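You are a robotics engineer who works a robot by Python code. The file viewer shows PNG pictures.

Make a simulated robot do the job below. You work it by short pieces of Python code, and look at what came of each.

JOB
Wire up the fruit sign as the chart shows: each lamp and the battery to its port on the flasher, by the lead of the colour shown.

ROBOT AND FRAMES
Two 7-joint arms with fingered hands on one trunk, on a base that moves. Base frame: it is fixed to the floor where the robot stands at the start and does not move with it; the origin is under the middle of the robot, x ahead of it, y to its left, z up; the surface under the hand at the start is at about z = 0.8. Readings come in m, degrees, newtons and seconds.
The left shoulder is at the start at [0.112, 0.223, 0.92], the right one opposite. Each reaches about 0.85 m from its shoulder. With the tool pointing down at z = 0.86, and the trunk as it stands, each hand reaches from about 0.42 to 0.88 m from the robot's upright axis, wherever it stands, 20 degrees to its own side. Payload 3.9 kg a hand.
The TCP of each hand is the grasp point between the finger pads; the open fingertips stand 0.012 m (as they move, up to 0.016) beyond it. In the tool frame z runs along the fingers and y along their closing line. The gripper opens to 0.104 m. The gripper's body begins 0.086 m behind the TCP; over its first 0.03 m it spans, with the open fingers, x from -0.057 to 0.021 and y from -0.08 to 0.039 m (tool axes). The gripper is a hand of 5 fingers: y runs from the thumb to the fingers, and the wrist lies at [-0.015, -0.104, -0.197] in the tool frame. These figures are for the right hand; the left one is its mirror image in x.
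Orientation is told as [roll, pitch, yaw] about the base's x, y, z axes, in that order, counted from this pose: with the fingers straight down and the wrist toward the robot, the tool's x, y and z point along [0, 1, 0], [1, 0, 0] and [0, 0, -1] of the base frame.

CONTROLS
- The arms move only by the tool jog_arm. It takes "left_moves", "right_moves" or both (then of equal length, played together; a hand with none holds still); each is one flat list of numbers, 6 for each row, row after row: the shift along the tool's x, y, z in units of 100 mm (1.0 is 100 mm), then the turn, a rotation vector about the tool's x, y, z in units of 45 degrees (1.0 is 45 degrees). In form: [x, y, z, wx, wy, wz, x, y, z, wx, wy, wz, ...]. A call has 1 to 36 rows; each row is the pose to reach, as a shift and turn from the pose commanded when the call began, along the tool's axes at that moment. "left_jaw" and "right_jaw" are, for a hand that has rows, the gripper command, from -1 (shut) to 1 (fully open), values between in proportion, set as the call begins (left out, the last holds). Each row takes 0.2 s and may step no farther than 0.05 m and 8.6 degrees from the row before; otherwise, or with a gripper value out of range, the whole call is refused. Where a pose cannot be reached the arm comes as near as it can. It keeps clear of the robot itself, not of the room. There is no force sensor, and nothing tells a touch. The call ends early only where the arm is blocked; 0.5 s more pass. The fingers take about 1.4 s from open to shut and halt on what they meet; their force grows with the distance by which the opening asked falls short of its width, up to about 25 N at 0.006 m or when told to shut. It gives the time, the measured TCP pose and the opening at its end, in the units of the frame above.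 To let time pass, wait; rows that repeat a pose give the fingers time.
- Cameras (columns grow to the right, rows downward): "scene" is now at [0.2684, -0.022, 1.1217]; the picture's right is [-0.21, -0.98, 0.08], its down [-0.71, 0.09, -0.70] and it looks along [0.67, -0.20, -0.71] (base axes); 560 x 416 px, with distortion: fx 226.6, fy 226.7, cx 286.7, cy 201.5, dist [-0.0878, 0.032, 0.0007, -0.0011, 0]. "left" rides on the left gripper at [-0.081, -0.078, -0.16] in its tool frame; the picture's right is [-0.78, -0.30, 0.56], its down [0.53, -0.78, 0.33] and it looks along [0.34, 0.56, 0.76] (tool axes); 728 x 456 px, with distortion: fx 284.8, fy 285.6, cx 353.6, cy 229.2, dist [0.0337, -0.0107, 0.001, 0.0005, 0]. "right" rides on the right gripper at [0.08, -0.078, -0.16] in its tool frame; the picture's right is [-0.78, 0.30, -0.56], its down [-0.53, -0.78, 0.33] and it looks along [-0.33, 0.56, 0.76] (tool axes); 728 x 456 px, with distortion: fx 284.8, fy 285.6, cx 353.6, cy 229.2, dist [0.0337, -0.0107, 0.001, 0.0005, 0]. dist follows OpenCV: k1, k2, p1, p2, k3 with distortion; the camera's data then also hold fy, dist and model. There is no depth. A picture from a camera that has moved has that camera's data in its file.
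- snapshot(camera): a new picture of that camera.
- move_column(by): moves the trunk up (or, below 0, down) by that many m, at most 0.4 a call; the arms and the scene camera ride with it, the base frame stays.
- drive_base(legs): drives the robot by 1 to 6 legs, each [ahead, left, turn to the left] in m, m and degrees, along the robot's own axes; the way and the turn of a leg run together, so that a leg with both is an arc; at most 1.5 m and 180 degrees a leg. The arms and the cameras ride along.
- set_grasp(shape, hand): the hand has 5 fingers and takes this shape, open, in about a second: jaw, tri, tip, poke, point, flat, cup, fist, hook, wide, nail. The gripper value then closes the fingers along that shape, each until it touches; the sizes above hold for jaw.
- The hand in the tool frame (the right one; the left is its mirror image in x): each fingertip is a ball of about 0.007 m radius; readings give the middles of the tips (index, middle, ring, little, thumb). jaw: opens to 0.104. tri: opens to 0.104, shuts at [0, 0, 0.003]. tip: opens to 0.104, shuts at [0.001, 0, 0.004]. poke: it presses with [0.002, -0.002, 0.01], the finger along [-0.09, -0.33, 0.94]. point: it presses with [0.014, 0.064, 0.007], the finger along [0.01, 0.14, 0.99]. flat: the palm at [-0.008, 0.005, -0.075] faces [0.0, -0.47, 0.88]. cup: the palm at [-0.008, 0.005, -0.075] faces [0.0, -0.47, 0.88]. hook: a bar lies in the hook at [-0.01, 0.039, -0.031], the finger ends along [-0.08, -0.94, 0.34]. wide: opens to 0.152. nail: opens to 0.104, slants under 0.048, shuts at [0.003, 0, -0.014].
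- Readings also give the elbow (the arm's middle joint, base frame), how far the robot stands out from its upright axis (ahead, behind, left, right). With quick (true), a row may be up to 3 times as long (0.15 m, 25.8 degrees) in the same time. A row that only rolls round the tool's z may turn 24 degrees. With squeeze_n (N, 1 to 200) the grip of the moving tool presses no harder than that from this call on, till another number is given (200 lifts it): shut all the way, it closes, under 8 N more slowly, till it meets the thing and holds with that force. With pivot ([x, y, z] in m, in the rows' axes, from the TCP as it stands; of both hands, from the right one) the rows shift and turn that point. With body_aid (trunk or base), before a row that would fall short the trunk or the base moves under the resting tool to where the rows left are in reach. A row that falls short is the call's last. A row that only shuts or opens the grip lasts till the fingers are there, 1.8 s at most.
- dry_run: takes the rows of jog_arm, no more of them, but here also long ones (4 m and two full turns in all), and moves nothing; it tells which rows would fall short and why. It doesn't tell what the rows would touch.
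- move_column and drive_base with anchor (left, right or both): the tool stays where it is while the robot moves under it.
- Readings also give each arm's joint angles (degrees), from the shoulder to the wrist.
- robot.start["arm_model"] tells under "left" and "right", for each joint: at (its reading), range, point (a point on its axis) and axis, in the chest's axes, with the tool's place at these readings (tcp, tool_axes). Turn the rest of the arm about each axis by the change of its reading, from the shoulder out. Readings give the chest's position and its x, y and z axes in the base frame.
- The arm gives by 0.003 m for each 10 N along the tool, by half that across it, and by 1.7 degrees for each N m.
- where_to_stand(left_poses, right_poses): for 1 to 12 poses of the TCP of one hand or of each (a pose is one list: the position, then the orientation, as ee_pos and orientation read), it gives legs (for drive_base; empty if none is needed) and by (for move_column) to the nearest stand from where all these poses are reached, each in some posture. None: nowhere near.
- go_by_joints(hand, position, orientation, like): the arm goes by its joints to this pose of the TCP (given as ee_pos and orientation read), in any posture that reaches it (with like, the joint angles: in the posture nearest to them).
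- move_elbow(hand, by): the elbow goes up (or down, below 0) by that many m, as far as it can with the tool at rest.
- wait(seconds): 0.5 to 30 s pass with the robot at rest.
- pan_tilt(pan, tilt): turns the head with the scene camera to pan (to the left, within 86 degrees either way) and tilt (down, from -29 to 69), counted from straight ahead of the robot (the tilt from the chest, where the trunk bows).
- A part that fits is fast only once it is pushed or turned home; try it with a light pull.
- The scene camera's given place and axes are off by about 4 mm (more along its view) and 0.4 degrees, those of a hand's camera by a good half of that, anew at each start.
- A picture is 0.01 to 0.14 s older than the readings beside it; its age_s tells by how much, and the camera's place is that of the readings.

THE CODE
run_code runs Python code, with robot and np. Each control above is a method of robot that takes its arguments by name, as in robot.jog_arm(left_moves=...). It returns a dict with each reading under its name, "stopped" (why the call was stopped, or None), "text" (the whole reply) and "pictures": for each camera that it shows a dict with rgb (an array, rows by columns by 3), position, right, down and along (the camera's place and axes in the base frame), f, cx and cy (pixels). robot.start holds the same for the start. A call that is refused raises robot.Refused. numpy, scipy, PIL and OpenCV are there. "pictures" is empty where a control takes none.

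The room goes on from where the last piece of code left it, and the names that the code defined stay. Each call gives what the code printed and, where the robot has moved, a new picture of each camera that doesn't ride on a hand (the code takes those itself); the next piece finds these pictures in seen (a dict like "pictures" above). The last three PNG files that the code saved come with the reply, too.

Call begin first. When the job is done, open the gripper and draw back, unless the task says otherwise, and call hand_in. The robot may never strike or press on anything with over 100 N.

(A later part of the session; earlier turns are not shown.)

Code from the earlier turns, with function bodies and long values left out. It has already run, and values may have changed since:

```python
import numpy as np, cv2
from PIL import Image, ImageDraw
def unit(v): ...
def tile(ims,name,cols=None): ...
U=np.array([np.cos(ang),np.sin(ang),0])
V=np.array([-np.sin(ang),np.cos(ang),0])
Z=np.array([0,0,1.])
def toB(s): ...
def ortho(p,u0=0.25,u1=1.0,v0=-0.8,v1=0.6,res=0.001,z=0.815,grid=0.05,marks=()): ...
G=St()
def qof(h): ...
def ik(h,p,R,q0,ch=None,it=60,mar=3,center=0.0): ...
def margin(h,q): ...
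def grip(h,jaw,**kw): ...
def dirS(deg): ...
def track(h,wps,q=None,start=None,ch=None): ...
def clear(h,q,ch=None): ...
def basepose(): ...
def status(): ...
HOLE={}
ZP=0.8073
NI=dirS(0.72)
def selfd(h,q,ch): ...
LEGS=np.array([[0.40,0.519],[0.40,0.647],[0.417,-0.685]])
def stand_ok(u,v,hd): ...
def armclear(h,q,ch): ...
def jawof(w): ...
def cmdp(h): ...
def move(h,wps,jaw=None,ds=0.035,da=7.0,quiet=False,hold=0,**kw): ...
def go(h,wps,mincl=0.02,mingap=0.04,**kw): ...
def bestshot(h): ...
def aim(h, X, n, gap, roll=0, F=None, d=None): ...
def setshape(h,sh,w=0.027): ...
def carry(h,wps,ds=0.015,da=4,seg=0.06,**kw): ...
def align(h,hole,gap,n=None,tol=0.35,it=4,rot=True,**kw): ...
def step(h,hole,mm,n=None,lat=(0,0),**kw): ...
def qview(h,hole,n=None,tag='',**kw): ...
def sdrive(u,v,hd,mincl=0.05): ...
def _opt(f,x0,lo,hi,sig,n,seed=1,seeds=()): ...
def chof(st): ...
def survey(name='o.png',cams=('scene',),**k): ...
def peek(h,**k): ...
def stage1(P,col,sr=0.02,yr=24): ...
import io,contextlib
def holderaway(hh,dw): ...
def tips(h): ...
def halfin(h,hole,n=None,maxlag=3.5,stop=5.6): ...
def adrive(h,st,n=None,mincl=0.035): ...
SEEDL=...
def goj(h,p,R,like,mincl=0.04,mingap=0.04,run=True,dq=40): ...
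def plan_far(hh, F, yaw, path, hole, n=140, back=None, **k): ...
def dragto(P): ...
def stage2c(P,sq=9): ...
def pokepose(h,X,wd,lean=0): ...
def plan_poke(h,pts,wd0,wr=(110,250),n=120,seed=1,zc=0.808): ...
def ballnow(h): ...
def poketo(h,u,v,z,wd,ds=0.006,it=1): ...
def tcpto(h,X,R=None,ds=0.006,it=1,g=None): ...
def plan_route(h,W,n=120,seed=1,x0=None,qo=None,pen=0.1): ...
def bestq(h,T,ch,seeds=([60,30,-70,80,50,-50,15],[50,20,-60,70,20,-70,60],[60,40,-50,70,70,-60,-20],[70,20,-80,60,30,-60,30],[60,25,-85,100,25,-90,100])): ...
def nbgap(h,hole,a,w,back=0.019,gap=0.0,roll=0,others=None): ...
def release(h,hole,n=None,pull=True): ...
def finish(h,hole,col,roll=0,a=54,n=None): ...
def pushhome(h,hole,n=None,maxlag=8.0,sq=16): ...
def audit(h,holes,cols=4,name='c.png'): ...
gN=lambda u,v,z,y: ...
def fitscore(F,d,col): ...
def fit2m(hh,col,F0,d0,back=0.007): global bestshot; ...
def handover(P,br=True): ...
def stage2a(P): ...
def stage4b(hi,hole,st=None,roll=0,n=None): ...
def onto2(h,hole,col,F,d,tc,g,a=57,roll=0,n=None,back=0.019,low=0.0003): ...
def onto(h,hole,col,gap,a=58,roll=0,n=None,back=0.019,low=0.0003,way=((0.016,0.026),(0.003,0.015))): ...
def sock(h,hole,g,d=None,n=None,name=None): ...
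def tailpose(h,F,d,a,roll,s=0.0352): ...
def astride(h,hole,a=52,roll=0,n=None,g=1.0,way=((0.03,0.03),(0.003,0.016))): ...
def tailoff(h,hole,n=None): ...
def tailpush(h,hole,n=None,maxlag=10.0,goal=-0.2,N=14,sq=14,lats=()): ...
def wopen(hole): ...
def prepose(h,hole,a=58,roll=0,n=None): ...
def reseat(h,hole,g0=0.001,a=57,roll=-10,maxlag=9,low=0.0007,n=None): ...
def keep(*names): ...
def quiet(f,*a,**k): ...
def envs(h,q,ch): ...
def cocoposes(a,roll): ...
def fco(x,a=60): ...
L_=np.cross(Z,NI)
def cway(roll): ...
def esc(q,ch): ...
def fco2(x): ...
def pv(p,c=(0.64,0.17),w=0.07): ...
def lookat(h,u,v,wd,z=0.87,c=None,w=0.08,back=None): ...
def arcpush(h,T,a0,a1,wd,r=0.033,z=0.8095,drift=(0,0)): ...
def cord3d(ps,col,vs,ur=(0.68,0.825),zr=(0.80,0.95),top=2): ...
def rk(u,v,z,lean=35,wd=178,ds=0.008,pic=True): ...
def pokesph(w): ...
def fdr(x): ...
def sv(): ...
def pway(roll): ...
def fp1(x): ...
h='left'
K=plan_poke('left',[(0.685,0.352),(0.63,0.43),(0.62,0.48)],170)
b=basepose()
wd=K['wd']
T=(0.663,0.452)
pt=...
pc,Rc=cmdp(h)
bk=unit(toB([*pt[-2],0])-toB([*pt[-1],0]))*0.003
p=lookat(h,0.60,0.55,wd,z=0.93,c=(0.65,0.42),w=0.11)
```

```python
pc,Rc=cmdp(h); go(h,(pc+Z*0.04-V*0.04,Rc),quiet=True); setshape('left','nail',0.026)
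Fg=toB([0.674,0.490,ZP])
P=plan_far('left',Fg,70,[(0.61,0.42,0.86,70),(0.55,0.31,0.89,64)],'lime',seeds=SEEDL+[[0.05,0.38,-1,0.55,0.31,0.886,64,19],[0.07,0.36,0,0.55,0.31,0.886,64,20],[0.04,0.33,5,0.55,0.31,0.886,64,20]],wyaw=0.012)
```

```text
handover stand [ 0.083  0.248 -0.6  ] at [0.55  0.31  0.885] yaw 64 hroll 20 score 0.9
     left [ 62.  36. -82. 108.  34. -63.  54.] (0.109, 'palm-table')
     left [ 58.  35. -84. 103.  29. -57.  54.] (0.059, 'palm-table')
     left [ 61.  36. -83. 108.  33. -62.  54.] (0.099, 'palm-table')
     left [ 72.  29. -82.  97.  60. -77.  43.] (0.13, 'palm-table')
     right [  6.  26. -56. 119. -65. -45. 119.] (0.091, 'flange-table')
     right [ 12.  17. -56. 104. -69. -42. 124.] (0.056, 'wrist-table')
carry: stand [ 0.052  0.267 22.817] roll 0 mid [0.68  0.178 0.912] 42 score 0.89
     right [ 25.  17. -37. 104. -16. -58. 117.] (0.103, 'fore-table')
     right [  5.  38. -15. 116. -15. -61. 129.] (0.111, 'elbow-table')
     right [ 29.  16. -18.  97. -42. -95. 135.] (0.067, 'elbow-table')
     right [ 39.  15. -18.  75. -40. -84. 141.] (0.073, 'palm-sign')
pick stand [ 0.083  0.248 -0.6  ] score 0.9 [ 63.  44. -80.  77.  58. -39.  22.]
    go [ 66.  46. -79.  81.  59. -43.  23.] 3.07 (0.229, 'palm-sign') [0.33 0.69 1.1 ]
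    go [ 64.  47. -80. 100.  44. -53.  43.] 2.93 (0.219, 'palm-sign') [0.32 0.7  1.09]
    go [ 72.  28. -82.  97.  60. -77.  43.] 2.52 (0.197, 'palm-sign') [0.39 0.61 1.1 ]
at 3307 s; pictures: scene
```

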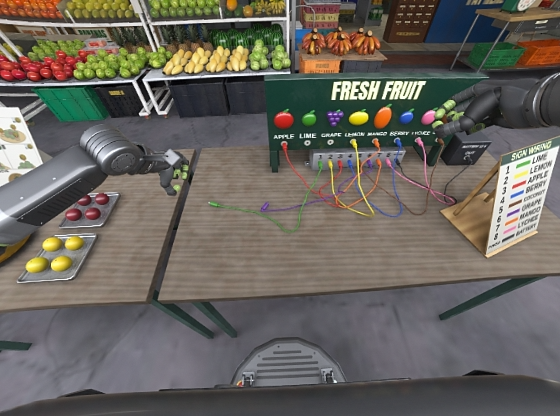

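```python
stage1(P,'green',0.012,16)
dragto(P); P['st']=P['st2']
peek('left'); survey(u0=0.40,u1=0.85,v0=-0.1,v1=0.5,res=0.0008,name='d.png')
handover(P); keep('c.png','pick.png','d.png'); status()
```

```text
reach left [ 63.  47. -63.  81.  63. -55.  13.] ((0.1081, 'table'), 0.427, 45) elbow off 0.035
    at [0.681 0.504 0.904] [ 62.  47. -62.  82.  62. -56.  13.] t 3311.7
left at [0.6774 0.5082 0.8436] err [-2.7  2.8 -0.2] 0.1 q [ 56.  45. -63.  78.  60. -49.  11.] open 0.0265 t 3312.8
green coarse 0.81 F [0.6748 0.4893 0.8073] yaw 67.5 n 56 res 0.09
  near: F [0.6729 0.4882 0.8073] 67.6 res 0.08 n 48 off [ 1.1 -0.8  1.8]
  closed: heights -0.2 0.0 open 0.0088 back 6.3 res 0.05 n 35
  inhand dx [-0.1  0.2 -0.1] rot [-0.5  1.9] n 42 res 0.06 open 0.0087
  carry check {'q': array([ 56.386 ,  43.2275, -65.1746,  78.4602,  56.734 , -48.6773,  15.4084]), 'err': np.float64(0.0), 'mar': 66, 'cl': (0.099, 'palm-table'), 'gap': 0.451}
  inhand dx [-0.1  0.2 -0.1] rot [-0.4  1.9] n 42 res 0.06 open 0.0087
  t 3319.6 [ 56.  44. -65.  79.  56. -49.  16.]
  carry check {'q': array([ 52.9755,  44.1091, -66.0097,  97.7531,  43.216 , -57.5107,  34.7687]), 'err': np.float64(0.0), 'mar': 46, 'cl': (0.104, 'palm-table'), 'gap': 0.379}
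  inhand dx [-0.1  0.2 -0.1] rot [-0.3  1.8] n 42 res 0.05 open 0.0087
  t 3322.1 [ 53.  44. -66.  98.  43. -58.  35.]
  carry check {'q': array([ 62.3949,  26.4829, -70.6598,  94.5515,  54.7121, -83.3892,  36.7671]), 'err': np.float64(0.0), 'mar': 32, 'cl': (0.117, 'palm-table'), 'gap': 0.248}
  inhand dx [-0.1  0.1 -0.1] rot [-0.7  2.2] n 42 res 0.06 open 0.0087
  inhand dx [-0.1  0.1 -0. ] rot [-0.5  2.1] n 42 res 0.06 open 0.0087
  t 3325.8 [ 62.  26. -70.  95.  54. -84.  37.]
  inhand dx [-0.1  0.1  0. ] rot [-0.6  2.3] n 42 res 0.05 open 0.0087
  inhand dx [-0.1  0.1 -0.1] rot [-0.8  2.3] n 42 res 0.06 open 0.0087
  bring gap 30.0
  no straight way; by joints
  goj right [  9.  25. -55. 124. -55. -48. 110.] 0.0 {'cl': (0.131, 'flange-table'), 'tip': 0.121, 'gap': 0.02, 'self': np.float64(0.055)}
right gbj [0.4926 0.2485 0.9573] [ 30.  33. -79. 124. -54. -67. 124.] t 3329.2
  starts [([30.6, 17.4], np.float64(0.9)), ([30.7, 17.2], np.float64(1.2)), ([30.9, 17.0], np.float64(1.4)), ([30.5, 18.0], np.float64(0.8))]
  fit2m F [0.5494 0.3103 0.8842] yaw 62.6 pitch 0.8 [30.5, 18.0]
  gap 23.8
   near back 42.6 up -18.1 y 0.4 a 56.3 yaw 0.3 idx [ 8.8 19.3  3.4] mid [-9.5 20.3  4.4] th [  0.3 -21.3   3.4] t 3331.6
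  gap 5.2
  spread of estimates [0.4 0.2 0.1]
   fine back 19.2 up -0.1 y -1.1 a 56.3 yaw 0.1 idx [ 8.8 19.3  3.4] mid [-9.5 20.3  4.4] th [  0.3 -21.3   3.4] t 3333.9
   fine back 19.6 up -0.5 y -0.3 a 56.2 yaw 0.3 idx [ 8.8 19.3  3.4] mid [-9.5 20.3  4.4] th [  0.3 -21.3   3.4] t 3334.4
base [ 0.083  0.248 -0.6  ] chest z 1.2043 gap -0.046
  left [0.5447 0.3085 0.8712] [ 62.  27. -71.  95.  55. -84.  37.] (0.125, 'elbow-table') open 0.0087
  right [0.5393 0.2901 0.8864] [ 30.  23. -80. 102. -62. -61. 137.] (0.053, 'wrist-table') open 0.0259
at 3334 s; pictures: scene, pick.png, d.png, c.png
```

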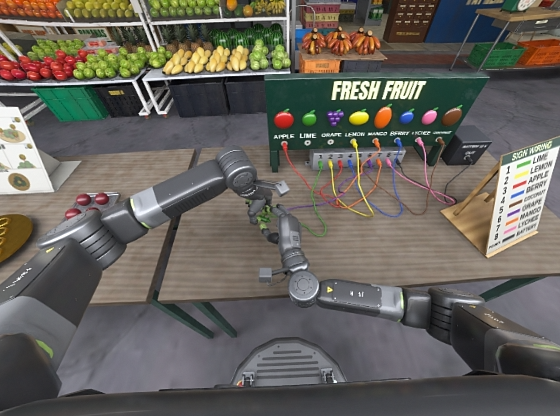

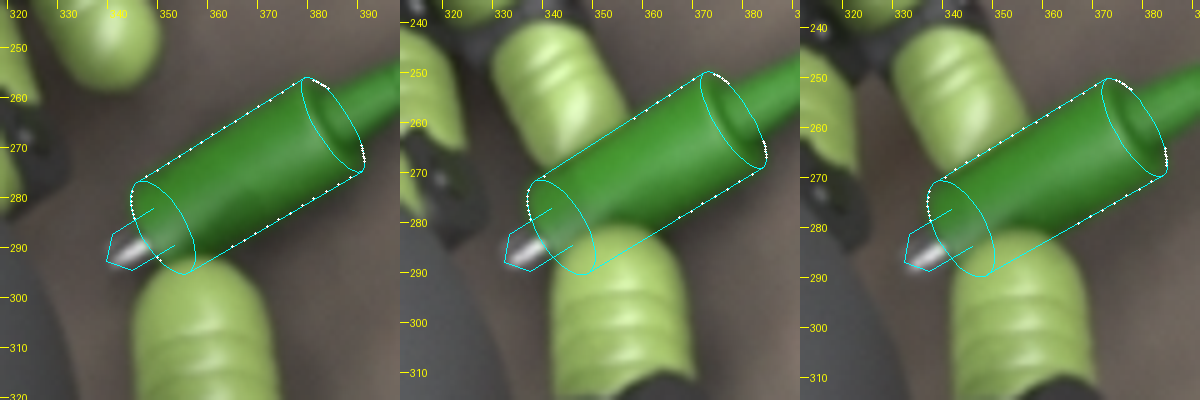

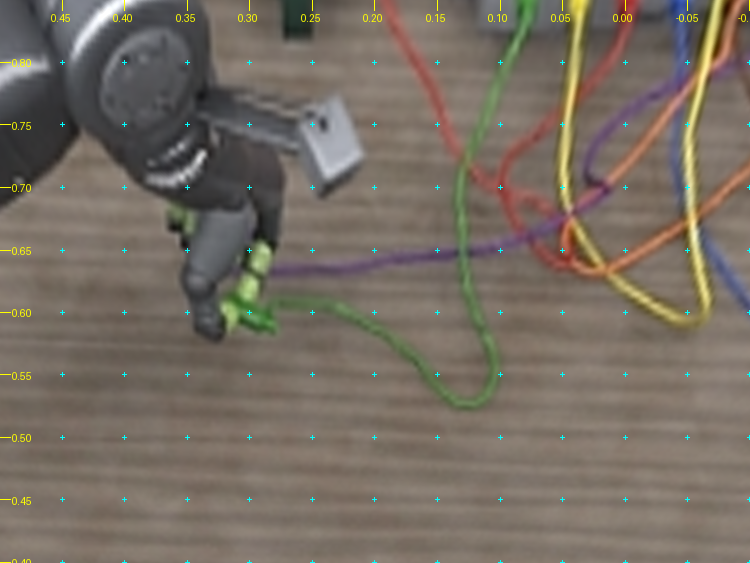

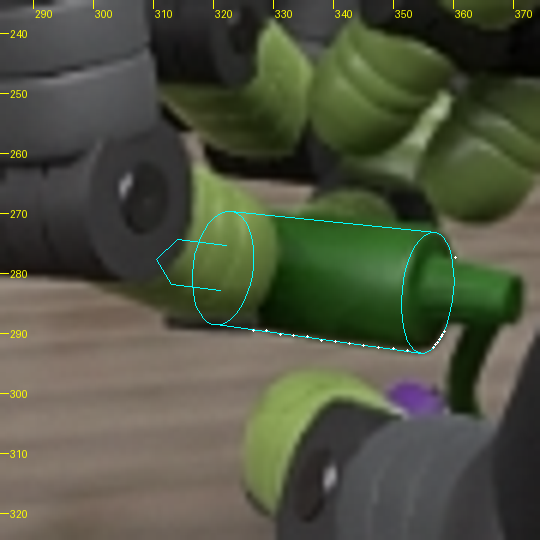

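```python
stage2c(P); holderaway('left',P['dw']); peek('right').save('r.png'); keep('r.png'); print(G.held['right']['a']); status()
h='right'; X1=HOLE['lime']
def lway(roll): return [aim(h,X1+Z*z,NI,g,roll) for g,z in ((0.08,0.025),(0.028,0),(0,0))]
def fli(x):
    if not stand_ok(*x[:3]): return None
    st1=np.array(basepose()); ch=chof(st1); mid=aim(h,toB([0.63,0.21,0.95]),dirS(35),0,x[3]*0.5)
    Q,w,mm=track(h,[mid],qof(h),cmdp(h),ch); q=Q[-1]; QQ=[q]; s=9
    f=lambda q,ch:min(margin(h,q)/15,(q[3]-25)/30,abs(q[5])/30,selfd(h,q,ch)/0.04,armclear(h,q,ch)/0.05,clear(h,q,ch)[0]/0.05)
    for t in (0.33,0.66,1):
        ch=chof(st1+(x[:3]-st1)*t); q,e=ik(h,*mid,q,ch,it=20,mar=0); s=min(s,f(q,ch),clear('left',qof('left'),ch)[0]/0.1)
    QQ.append(q); p=mid
    for w_ in lway(x[3]):
        Q,w,mm=track(h,[w_],q,p,ch)
        if w>0.002: return -1-w,None
        s=min([s]+[f(y,ch) for y in Q[::2]+[Q[-1]]]); q=Q[-1]; QQ.append(q); p=w_
    return min(s,1.1)-0.2*np.hypot(*(x[:2]-st1[:2]))-0.002*abs(x[2])-0.004*abs(x[3]+5),QQ
sc,x,r=_opt(fli,[0.10,0.36,0,-5],[-0.1,0.1,-30,-10],[0.26,0.45,35,0],[0.025,0.04,6,3],70,seeds=[[0.08,0.33,10,-5],[0.06,0.28,20,-5]])
print(round(sc,2),x.round(3))
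for q in r[1:]: print('   ',q.round(0),envs(h,q,chof(x[:3])))
```

```text
closed idx [9.4 9.8 3.9] mid [-8.4  7.5  4.3] th [ -0.1 -13.6   2.9] t 3336.2
   free back 19.3 up 0.7 y 0.3 a 59.9 yaw -2.5 idx [9.4 9.8 3.9] mid [-8.2  7.8  3.3] th [ -0.1 -12.7   3.5] t 3340.4
   free back 18.8 up 1.0 y -0.2 a 62.7 yaw -4.1 idx [8.8 8.8 4.8] mid [-8.2  7.8  3.3] th [ -0.1 -12.7   3.5] t 3341.2
  inhand dx [-0.2 -0.  -0.1] rot [ 0.4 -0.6] n 39 res 0.12 open 0.0063
   more back 19.2 up 0.3 y 0.2 a 62.1 yaw -4.5 idx [8.8 8.8 4.8] mid [-8.2  7.8  3.3] th [ -0.1 -12.7   3.5] t 3341.7
   more back 18.8 up 1.0 y -0.2 a 62.9 yaw -4.1 idx [8.8 8.8 4.8] mid [-8.2  7.8  3.3] th [ -0.1 -12.7   3.5] t 3342.3
  inhand dx [-0.2 -0.  -0.1] rot [ 0.4 -0.7] n 38 res 0.11 open 0.0063
  reach left [ 66.  81. -33. 131.  76. -74.  94.] ((0.1731, 'table'), 0.167, 13) elbow off 0.003
    at [0.506 0.513 1.192] [ 64.  81. -32. 132.  75. -74.  94.] t 3348.6
  inhand dx [-0.2 -0.1 -0.1] rot [ 0.2 -0.6] n 40 res 0.11 open 0.0063
62.567800957610515
base [ 0.083  0.248 -0.6  ] chest z 1.2054 gap 0.304
  left [0.5056 0.5125 1.1923] [ 64.  81. -32. 132.  75. -74.  94.] (0.231, 'palm-table') open 0.0267
  right [0.5367 0.2921 0.8858] [ 30.  23. -80. 102. -62. -61. 137.] (0.055, 'wrist-table') open 0.0063
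1.02 [ 0.005  0.343 22.434 -1.739]
    [ 12.  53. -29. 122. -16. -78. 151.] {}
    [ 37.  34. -30.  88. -26. -96. 150.] {}
    [ 43.  30. -32.  71. -27. -86. 153.] {'sign': (0.072, 'palm')}
    [ 48.  27. -33.  62. -28. -81. 154.] {'sign': (0.047, 'palm')}
at 3349 s; pictures: scene, r.png
```

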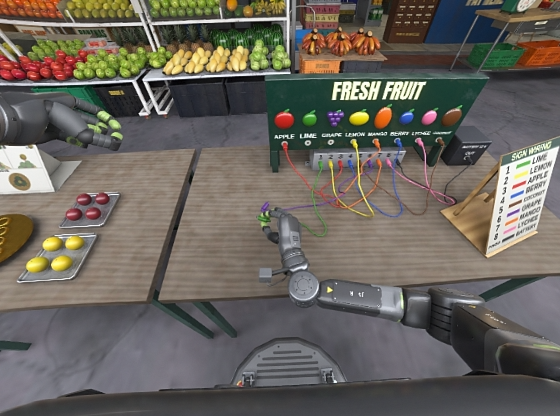

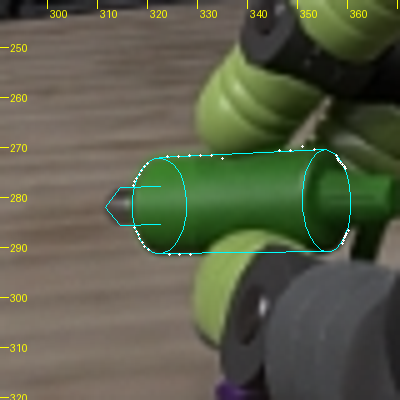

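```python
for st in ([0.04,0.37,15,-4],[0.06,0.40,8,-4],[0.005,0.343,22,-4]):
    r=fli(np.array(st,float)); print(st,None if r is None else (round(r[0],2),r[1][-1].round(0),clear('left',qof('left'),chof(st[:3]))))
carry(h,[aim(h,toB([0.63,0.21,0.95]),dirS(35),0,-2)],seg=0.07)
adrive(h,(0.035,0.365,16),mincl=0.05); peek(h)
carry(h,lway(-4)[:2],seg=0.07)
align(h,'lime',0.019,NI,it=1); e=align(h,'lime',0.013,NI,it=2,tol=0.45)
G.sims=[]; qview(h,'lime',NI,tag='aligned'); tile([G.sims[-1],Image.fromarray(bestshot(h)['rgb'])],'c.png'); keep('c.png'); print(qof(h).round(0),clear(h,qof(h)),tips(h))
```

```text
[0.04, 0.37, 15, -4] None
[0.06, 0.4, 8, -4] None
[0.005, 0.343, 22, -4] (np.float64(1.03), array([ 48.,  26., -34.,  60., -30., -80., 154.]), (0.353, 'palm-table'))
  carry check {'q': array([ 30.4906,  16.862 , -55.4078, 109.8331, -29.2323, -82.2484, 136.148 ]), 'err': np.float64(0.0), 'mar': 33, 'cl': (0.072, 'wrist-table'), 'gap': 0.255}
  inhand dx [-0.1  0.1 -0.1] rot [-0.6 -0.8] n 35 res 0.11 open 0.0063
  inhand dx [-0.2  0.1 -0.1] rot [-0.8 -1. ] n 40 res 0.08 open 0.0064
  t 3353.1 [ 30.  17. -55. 110. -30. -82. 136.]
  base [0.058 0.305 7.5  ] [ 26.  33. -46. 117. -24. -80. 140.] pred [ 26.  33. -45. 119. -24. -81. 139.] (0.215, 'palm-sign') tcp [0.614 0.196 0.952] 
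  base [ 0.035  0.363 15.9  ] [ 15.  52. -35. 122. -17. -76. 148.] pred [ 16.  52. -34. 123. -17. -76. 148.] (0.216, 'palm-sign') tcp [0.612 0.195 0.953] 
  inhand dx [-0.4  0.1 -0.1] rot [-1.2 -1.4] n 40 res 0.09 open 0.0064
  carry check {'q': array([ 43.326 ,  24.8115, -37.0435,  68.8069, -30.6332, -84.178 , 153.855 ]), 'err': np.float64(0.0001), 'mar': 18, 'cl': (0.103, 'palm-sign'), 'gap': 0.458}
  inhand dx [-0.4  0.1 -0.1] rot [-2.4 -1.1] n 40 res 0.1 open 0.0064
  inhand dx [-0.3  0.  -0.2] rot [-0.7 -3.4] n 39 res 0.13 open 0.0064
  inhand dx [-0.3  0.2 -0.1] rot [-2.1 -1.1] n 40 res 0.09 open 0.0064
  t 3363.3 [ 42.  25. -36.  70. -31. -84. 154.]
  pnp ['apple*', 'lime', 'grape'] shift [ 0.3 -0.1 -0.9] rot [-0.02  0.04  0.03] res 0.12
  inhand dx [-0.3  0.2 -0.1] rot [-1.9 -1.4] n 40 res 0.11 open 0.0064
  tip-hole (in,left,up) [-17.75  -2.4   -1.65] face gap 27.55 dir [-0.1 -0.6] lag [ 0.3 -2.3 -1.4]
  pnp ['apple*', 'lime', 'grape', 'lemon*'] shift [ 0.3  0.3 -0.6] rot [0.01 0.01 0.05] res 0.1
  inhand dx [-0.3  0.2 -0.1] rot [-1.6 -1.5] n 39 res 0.12 open 0.0064
  tip-hole (in,left,up) [-8.62  1.26  0.03] face gap 18.42 dir [-0.1 -0.4] lag [ 0.9 -1.  -1.5]
  pnp ['apple*', 'lime', 'grape', 'lemon*'] shift [ 0.2  0.3 -0.5] rot [-0.    0.02  0.05] res 0.12
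  inhand dx [-0.3  0.2 -0.1] rot [-1.6 -1.4] n 39 res 0.12 open 0.0064
  tip-hole (in,left,up) [-8.68  1.28  0.2 ] face gap 18.48 dir [-0.1 -0.3] lag [ 0.9 -0.9 -1.4]
  pnp ['apple*', 'lime', 'grape', 'lemon*'] shift [ 0.3 -0.8 -0.5] rot [-0.03  0.02  0.  ] res 0.09
  inhand dx [-0.3  0.1 -0.1] rot [-1.8 -1.4] n 39 res 0.12 open 0.0064
  tip-hole (in,left,up) [-3.25 -0.74 -0.64] face gap 13.05 dir [-0.1 -0.5] lag [ 0.8 -1.7 -1.9]
  pnp ['apple*', 'lime', 'grape', 'lemon*'] shift [-0.1 -0.4 -1.2] rot [ 0.01  0.05 -0.01] res 0.1
  inhand dx [-0.3  0.1 -0.2] rot [-1.4 -1.9] n 39 res 0.15 open 0.0064
  tip-hole (in,left,up) [-3.95  0.55  1.43] face gap 13.75 dir [ 0.4 -0.1] lag [ 0.1 -1.3 -0.6]
   aligned gap 13.8 tip [0.5 1.4] dir [ 0.3 -0.1] lag [ 0.  -1.3 -0.6] slip [-0.3  0.1 -0.2] [-1.4 -1.8] holes 4 n 38 open 0.0064
[ 45.  24. -36.  66. -31. -82. 154.] (0.09, 'palm-sign') idx [8.8 8.8 4.8] mid [-8.2  7.8  3.3] th [ -0.1 -12.7   3.5] t 3365.7
at 3366 s; pictures: scene, c.png
```

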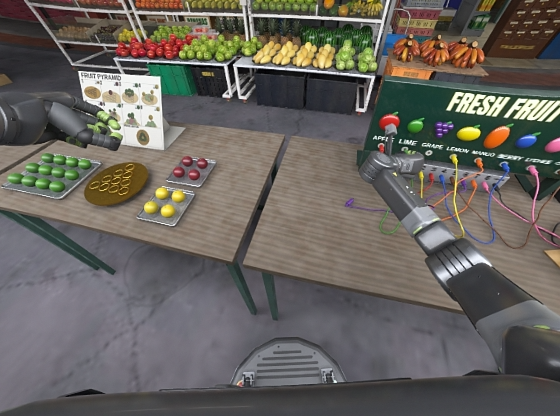

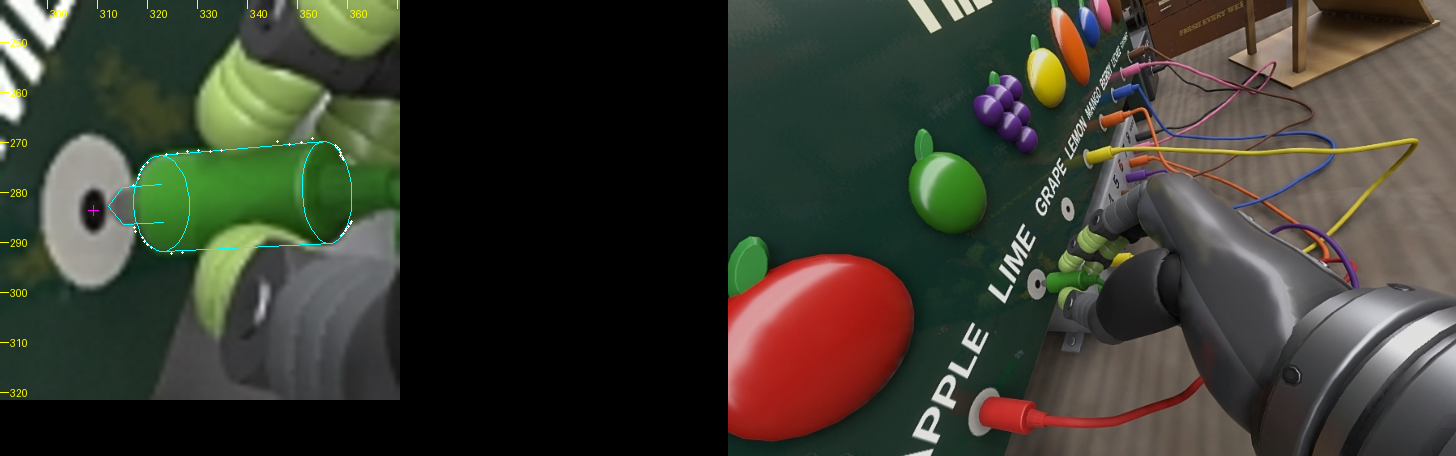

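```python
print(LEGS, np.linalg.norm(LEGS-basepose()[:2],axis=1).round(3))
L=step(h,'lime',0.0,NI,(-0.3,-0.9))
ok=halfin(h,'lime'); print(ok); keep('c.png')
```

```text
[[ 0.4    0.519]
 [ 0.4    0.647]
 [ 0.417 -0.685]] [0.397 0.463 1.115]
   +0.0 gap 13.9 tip [0.  0.3] dir [-0.2 -0.2] lag [-0.1 -1.2 -0.7] slip [-0.3  0.1 -0.1] [-1.5 -1.3] holes 4 n 37 open 0.0064
   start gap 13.9 tip [0.1 0.4] dir [-0.  -0.1] lag [-0.1 -1.2 -0.7] slip [-0.3  0.1 -0.1] [-1.4 -1.5] holes 4 n 37 open 0.0064
   +1.2 gap 12.7 tip [ 0.4 -0.5] dir [ 0.1 -0.2] lag [-0.1 -1.  -1.4] slip [-0.3  0.1 -0.2] [-1.4 -1.6] holes 4 n 38 open 0.0064
   +1.2 gap 11.6 tip [-0.4  0.9] dir [ 0.1 -0.4] lag [-0.2 -1.6 -0.1] slip [-0.3  0.1 -0.1] [-1.7 -1.6] holes 4 n 40 open 0.0064
   +1.2 gap 9.9 tip [0.4 0.3] dir [-0.1 -0.7] lag [ 0.3 -0.8 -0.1] slip [-0.3  0.1 -0.1] [-2.  -1.4] holes 4 n 40 open 0.0064
   +1.2 gap 9.2 tip [-0.  -0.1] dir [-0.1 -0.8] lag [-0.2 -1.3 -0.6] slip [-0.3  0.1 -0.1] [-2.  -1.5] holes 4 n 39 open 0.0064
   +1.2 gap 8.2 tip [0.2 0.2] dir [0.5 1.5] lag [-0.1 -1.4 -1.5] slip [-0.6  0.1 -0.2] [ 0.3 -1.9] holes 4 n 40 open 0.0064
   +1.2 gap 7.7 tip [-0.   0.1] dir [-1.9 -0. ] lag [-0.7 -0.4 -0.7] slip [-0.6  0.2 -0.1] [-1.5  0.3] holes 4 n 40 open 0.0057
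   +1.5 gap 6.6 tip [0.1 0.4] dir [-0.8 -1.5] lag [-0.7 -0.9  0.4] slip [-1.   0.1 -0. ] [-2.9 -0.8] holes 4 n 40 open 0.0048
   +1.5 gap 6.1 tip [0.3 0.6] dir [-1.4 -2.6] lag [-1.6 -0.4  1.2] slip [-1.2  0.1  0. ] [-4.  -0.3] holes 4 n 38 open 0.0049
   +1.5 gap 5.6 tip [0.3 0.6] dir [-1.2 -2.1] lag [-2.4 -0.5  0.9] slip [-1.3  0.1 -0. ] [-3.5 -0.4] holes 4 n 39 open 0.0047
True
at 3372 s; pictures: scene, c.png
```

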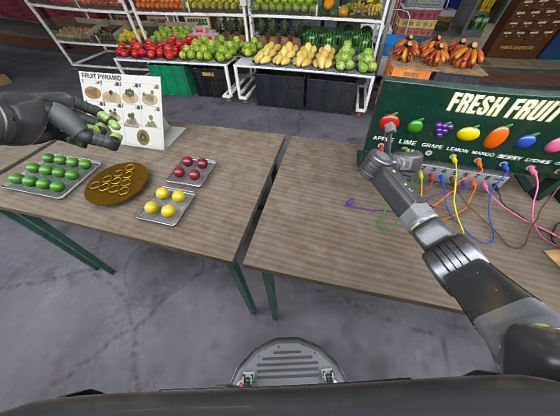

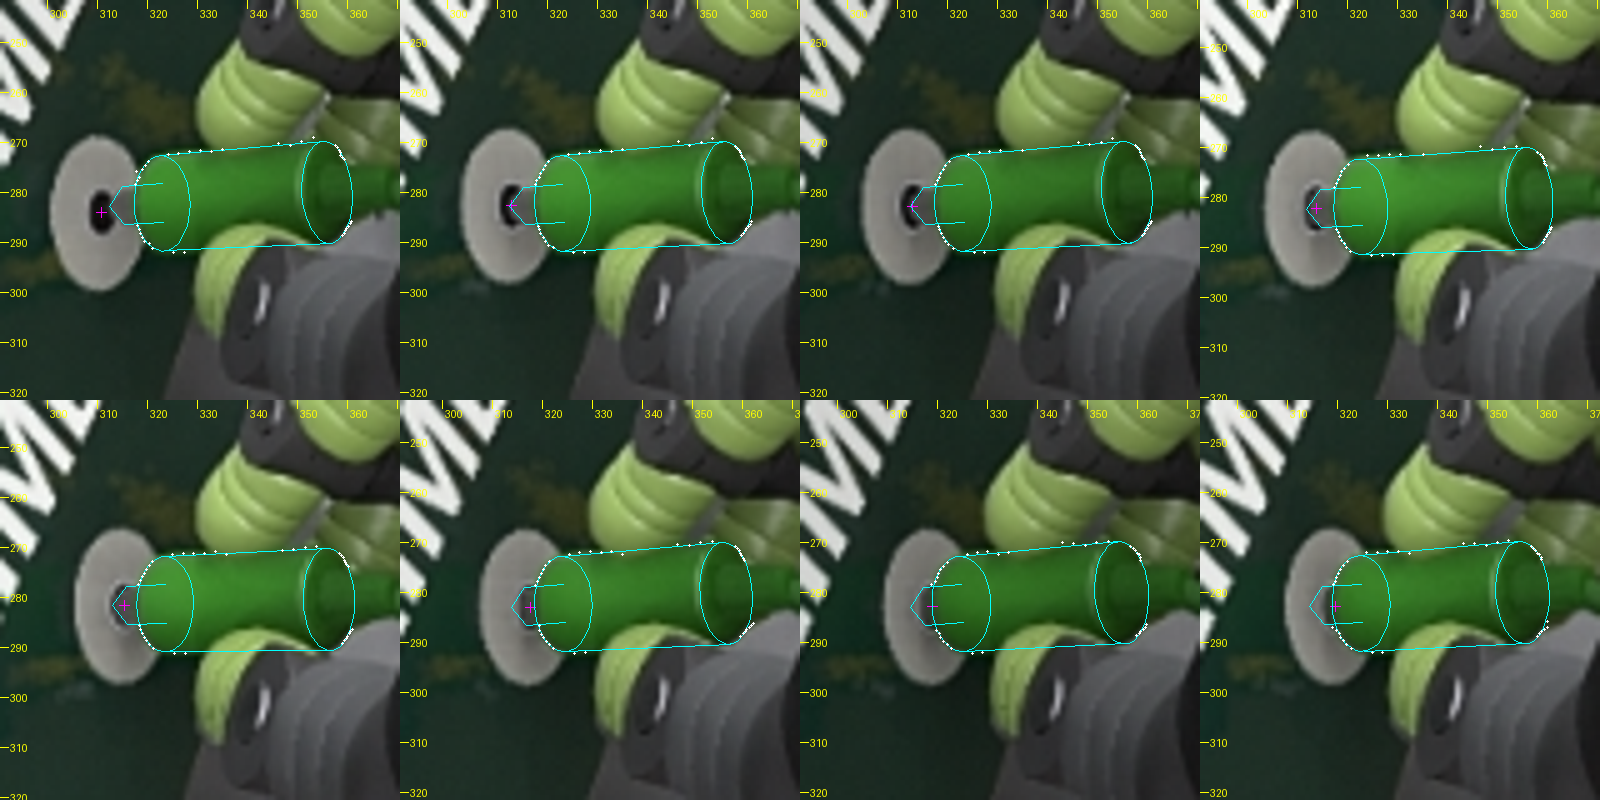

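```python
L=step(h,'lime',-2.2,NI,(0,-0.5)); grip(h,jawof(0.025)); G.held.pop(h,None)
onto(h,'lime','green',0.0055,a=59,roll=-6,low=0.0011,way=())
ok=pushhome(h,'lime',maxlag=9); print(ok,tips(h),qof(h).round(0)); keep('c.png')
```

```text
-2.2 gap 5.5 tip [0.1 0.4] dir [-0.1 -0.7] lag [-0.8 -1.1  0.5] slip [-0.7  0.1 -0.1] [-2.1 -1.4] holes 4 n 39 open 0.0047
  in socket lime gap 5.7 tilt(left,up) [-1.3 -0.7] off [0.1 0.2] n 55 res 0.18 holes 4
  closed idx [ 8.3 10.5  4. ] mid [-8.2  9.2  4.4] th [ -0.1 -12.8   3. ] t 3378.2
  in socket lime gap 5.7 tilt(left,up) [0.7 0.2] off [0.1 0.1] n 33 res 0.12 holes 4
  a 58 open 0.0069
   start gap 5.9 tip [0.6 0.8] dir [1.5 1.3] lag [-0.4  0.1 -0.8] slip [-0.2 -0.1 -0.2] [ 1.2 -0.7] holes 4 n 40 open 0.0069
   +1.5 gap 6.0 tip [0.7 1. ] dir [ 3.2 -2. ] lag [-1.3 -0.2  0.7] slip [-0.8  0.5 -0.4] [-2.  -2.7] holes 4 n 39 open 0.0058
   +1.5 gap 5.5 tip [0.4 0.8] dir [ 3.1 -1.9] lag [-2.1 -0.8  0.6] slip [-1.2  0.5 -0.4] [-1.9 -2.6] holes 4 n 38 open 0.006
   +1.5 gap 5.4 tip [0.6 0.9] dir [ 3.1 -1.3] lag [-3.3 -1.   0.6] slip [-1.2  0.5 -0.4] [-1.3 -2.7] holes 4 n 39 open 0.006
   +1.5 gap 4.4 tip [0.6 0.8] dir [ 2.3 -2.1] lag [-3.7 -0.9  0.9] slip [-1.4  0.6 -0.4] [-2.2 -2. ] holes 3 n 39 open 0.006
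   +1.5 gap 4.1 tip [0.6 0.9] dir [ 2.2 -1.9] lag [-4.7 -1.1  1.2] slip [-1.6  0.6 -0.4] [-2.1 -1.9] holes 4 n 38 open 0.006
   +1.5 gap 4.1 tip [0.6 0.9] dir [ 2.3 -1.9] lag [-6.2 -1.4  1.4] slip [-1.7  0.6 -0.4] [-2. -2.] holes 4 n 38 open 0.006
   +1.5 gap 1.0 tip [0.7 0.7] dir [3.2 1. ] lag [-5.2 -2.2 -0. ] slip [-1.   0.4 -0.5] [ 0.9 -2.6] holes 4 n 40 open 0.0059
   +1.5 gap -0.2 tip [0.6 0.3] dir [ 2.6 -0. ] lag [-5.5 -2.4  0. ] slip [-1.   0.5 -0.4] [-0.1 -2.2] holes 3 n 39 open 0.0059
   +1.5 gap -0.3 tip [0.6 0.5] dir [2.5 1.4] lag [-6.6 -2.7 -0.6] slip [-1.3  0.5 -0.5] [ 1.3 -2. ] holes 3 n 40 open 0.0059
  home
True idx [9.4 9.5 4.2] mid [-8.3  8.4  3.1] th [  0.4 -11.4   1.7] t 3385.8 [ 48.  24. -37.  62. -26. -79. 146.]
at 3386 s; pictures: scene, c.png
```

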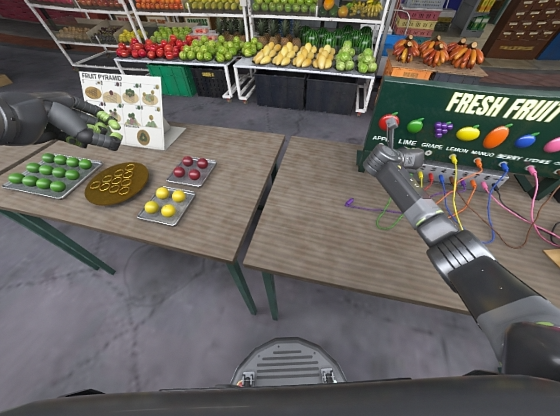

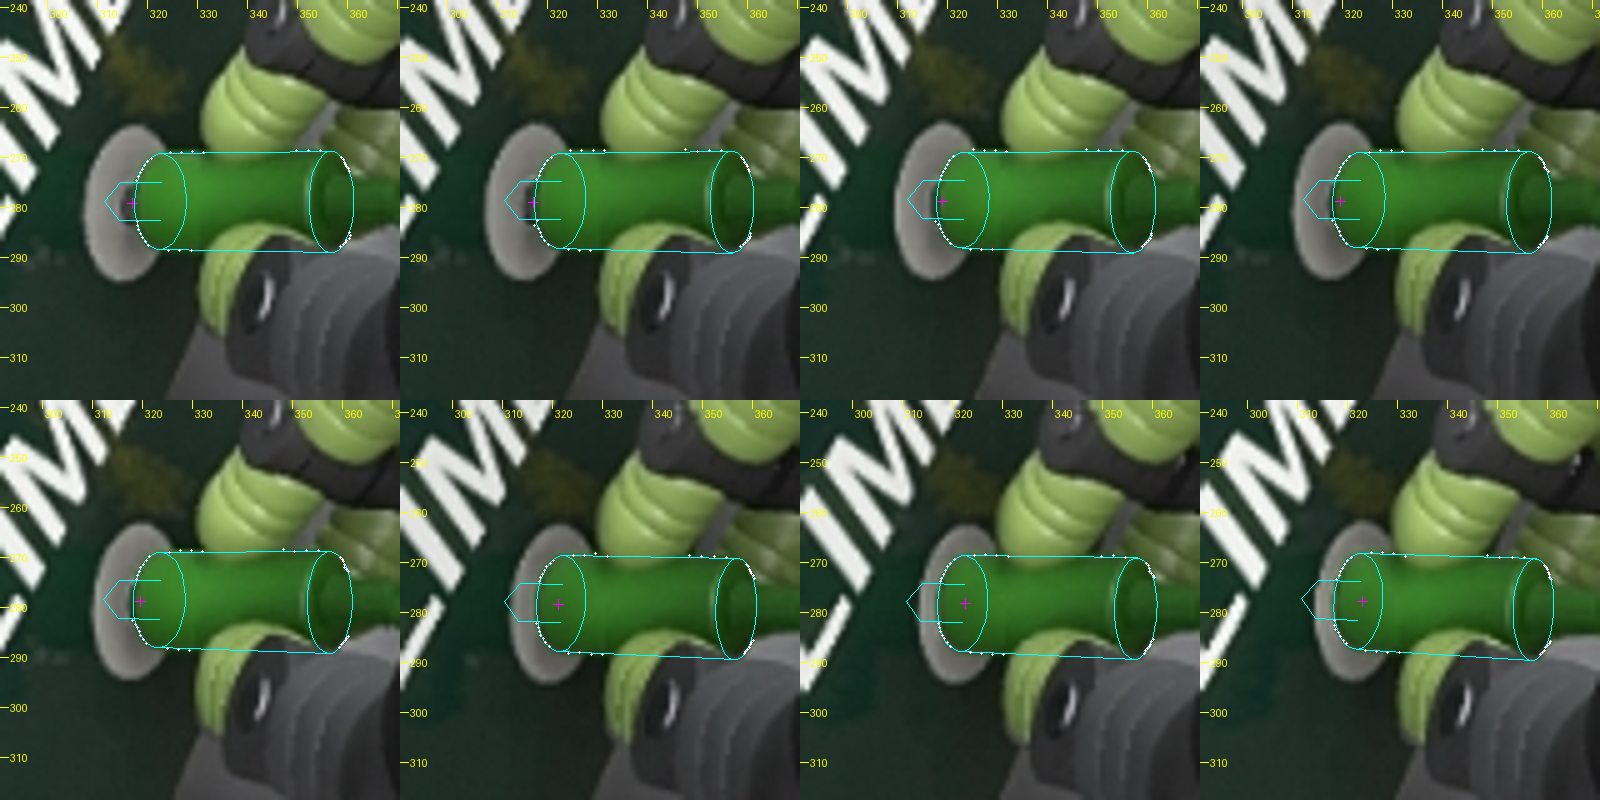

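```python
g=release(h,'lime'); audit(h,['lime','apple','p1','p2','lemon'],name='d.png')
pc,Rc=cmdp(h); go(h,[(pc+Z*0.012,Rc),(pc+Z*0.012+L_*0.082,Rc),(pc+L_*0.082,Rc)],ds=0.015,quiet=True)
audit(h,['apple','lime'],name='o.png'); keep('d.png','o.png'); status()
```

```text
-6.4 gap -0.5 tip [0.3 0.5] dir [1.3 1.8] lag [-1.3 -2.3 -0.8] slip [-0.   0.6 -0.5] [ 1.7 -0.7] holes 4 n 39 open 0.0054
   -1.8 gap -0.4 tip [0.4 0.6] dir [1.3 1.6] lag [ 0.  -2.2 -0.7] slip [ 0.4  0.7 -0.6] [ 1.4 -0.5] holes 3 n 38 open 0.0055
  light pull: gap -0.5 -> -0.4
   +2.2 gap -0.6 tip [0.2 0.2] dir [1.1 1.3] lag [-1.9 -2.2 -0.8] slip [ 0.3  0.7 -0.5] [ 1.1 -0.4] holes 4 n 38 open 0.0054
  in socket lime gap -0.3 tilt(left,up) [-0.7 -0.7] off [0.  0.1] n 56 res 0.12 holes 4
  in socket lime gap -0.2 tilt(left,up) [-0.9 -1.2] off [0.  0.1] n 56 res 0.12 holes 4
  in socket apple gap 2.2 tilt(left,up) [2.7 1.8] off [-0.1  0.2] n 56 res 0.14 holes 4
  in socket p1 gap -0.1 tilt(left,up) [-0.6  0.7] off [-0.  0.] n 28 res 0.05 holes 4
  in socket p2 gap 0.4 tilt(left,up) [-1.6 -1.7] off [-0.1  0. ] n 47 res 0.05 holes 4
  in socket lemon gap 0.6 tilt(left,up) [ 0.9 -0.5] off [ 0.1 -0. ] n 56 res 0.1 holes 4
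  in socket apple gap 2.3 tilt(left,up) [2.5 1.2] off [0.  0.1] n 56 res 0.11 holes 3
  in socket lime gap -3.8 tilt(left,up) [ 1.8 -0.1] off [0. 0.] n 42 res 0.08 holes 3
base [ 0.035  0.363 15.9  ] chest z 1.2038 gap 0.385
  left [0.3651 0.742  1.1922] [ 64.  81. -32. 131.  75. -74.  94.] (0.328, 'palm-table') open 0.0267
  right [0.7434 0.2308 0.9767] [ 46.  19. -40.  79. -30. -97. 142.] (0.127, 'palm-sign') open 0.0272
at 3396 s; pictures: scene, d.png, o.png
```

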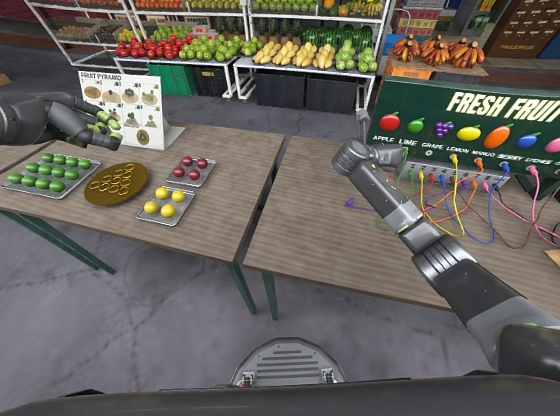

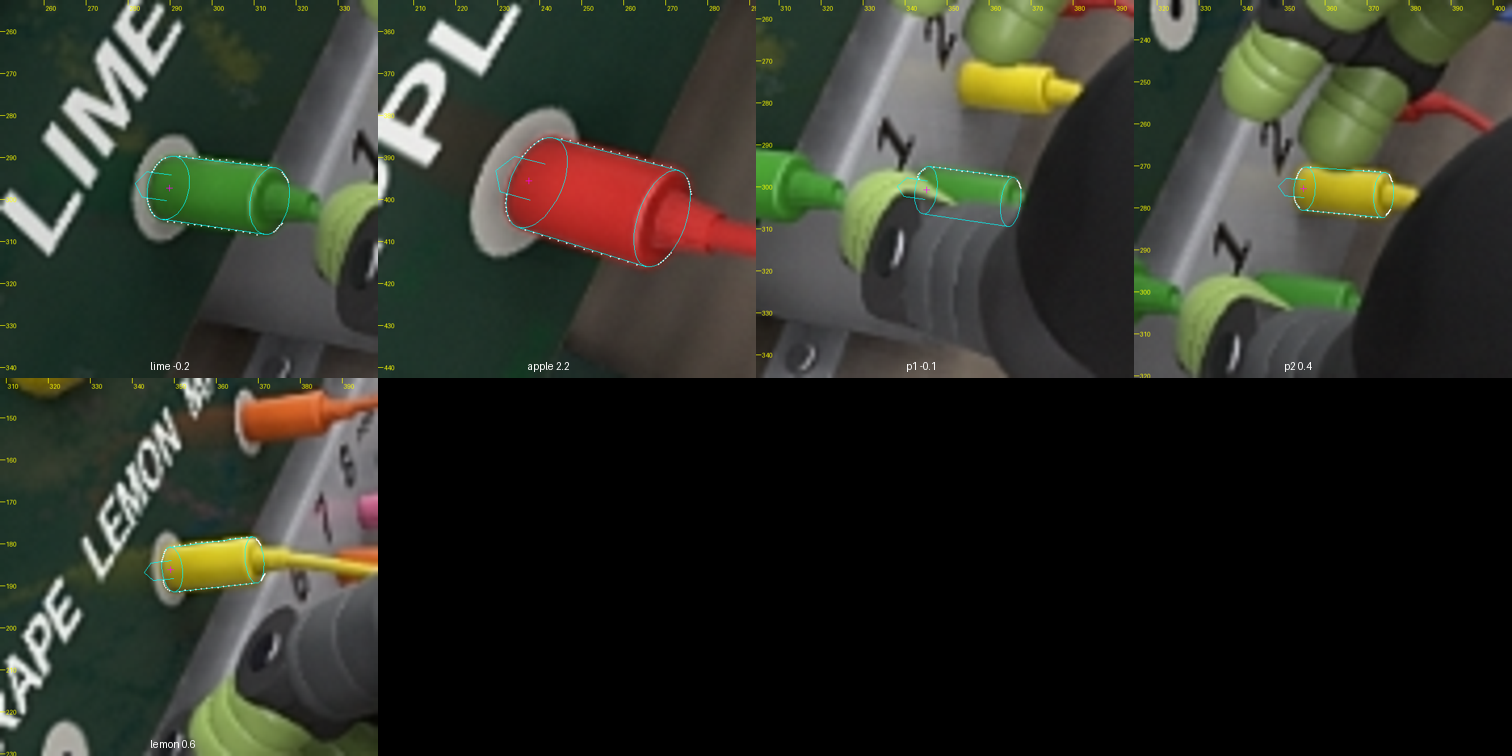

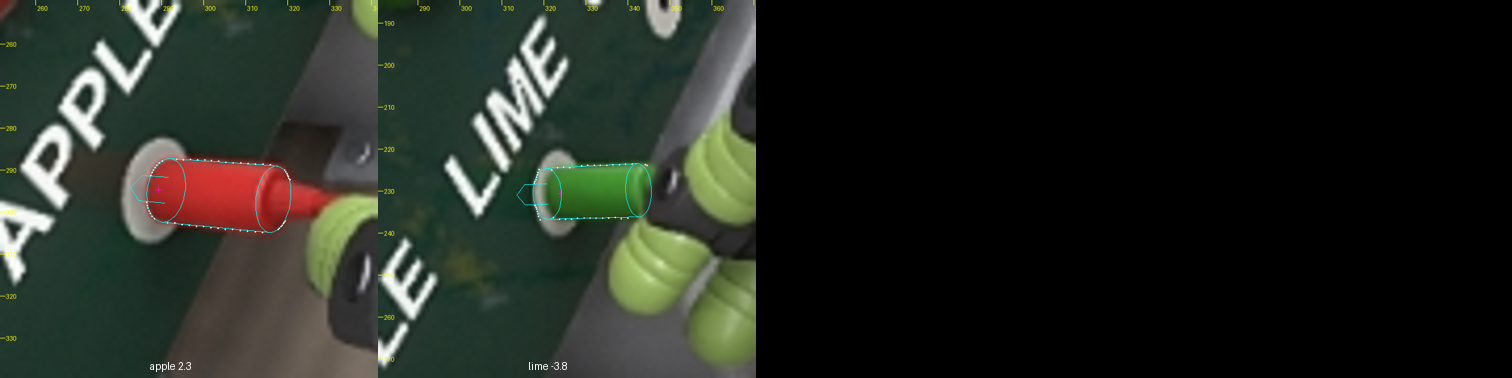

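```python
quiet(reseat,'right','apple',g0=0.0023,a=59,roll=-6,low=0.0011); keep('c.png','s.png'); status()
```

```text
  in socket apple gap 2.1 tilt(left,up) [2.6 1.2] off [0.1 0.1] n 49 res 0.15 holes 3
  closed idx [8.5 8.8 3.8] mid [-9.  10.3  2.8] th [  0.1 -12.9   3.3] t 3405.0
  in socket apple gap 2.2 tilt(left,up) [0.6 0.1] off [ 0.1 -0. ] n 27 res 0.07 holes 3
   +1.5 gap 2.8 tip [0.8 0.6] dir [3.1 0.4] lag [-2.1 -0.9  0.1] slip [-0.4  0.4 -0.3] [ 0.5 -2.5] holes 
   +1.5 gap 2.8 tip [0.8 0.7] dir [3.4 0.2] lag [-3.1 -1.5  0.4] slip [-0.9  0.2 -0.3] [ 0.4 -2.8] holes 
   +1.5 gap 2.6 tip [0.7 0.7] dir [3.4 0.3] lag [-4.2 -1.9  0.2] slip [-1.2  0.4 -0.3] [ 0.6 -2.9] holes 
   +1.5 gap 2.3 tip [0.6 0.7] dir [ 2.7 -0.1] lag [-4.8 -2.1  0.4] slip [-1.7  0.4 -0.3] [ 0.2 -2.5] hole
   +1.5 gap 1.0 tip [0.7 0.8] dir [2.3 0.5] lag [-5.4 -2.1  0.2] slip [-1.4  0.4 -0.3] [ 0.6 -2. ] holes 
   +1.5 gap 0.8 tip [0.6 0.5] dir [ 2.  -0.4] lag [-6.6 -2.4  0.4] slip [-1.5  0.4 -0.3] [-0.3 -1.7] hole
   +1.5 gap 0.5 tip [0.6 0.6] dir [ 1.1 -0.1] lag [-7.5 -2.1  0.4] slip [-1.8  0.4 -0.2] [-0.1 -0.9] hole
  home
  in socket apple gap -0.2 tilt(left,up) [0.5 1.1] off [0.1 0.1] n 56 res 0.09 holes 3
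base [ 0.035  0.363 15.9  ] chest z 1.2042 gap 0.391
  left [0.3644 0.7415 1.1919] [ 64.  81. -32. 131.  75. -74.  94.] (0.328, 'palm-table') open 0.0267
  right [0.744  0.2272 0.9773] [ 45.  21. -40.  81. -29. -96. 142.] (0.128, 'palm-sign') open 0.0258
at 3417 s; pictures: scene, c.png, s.png
```

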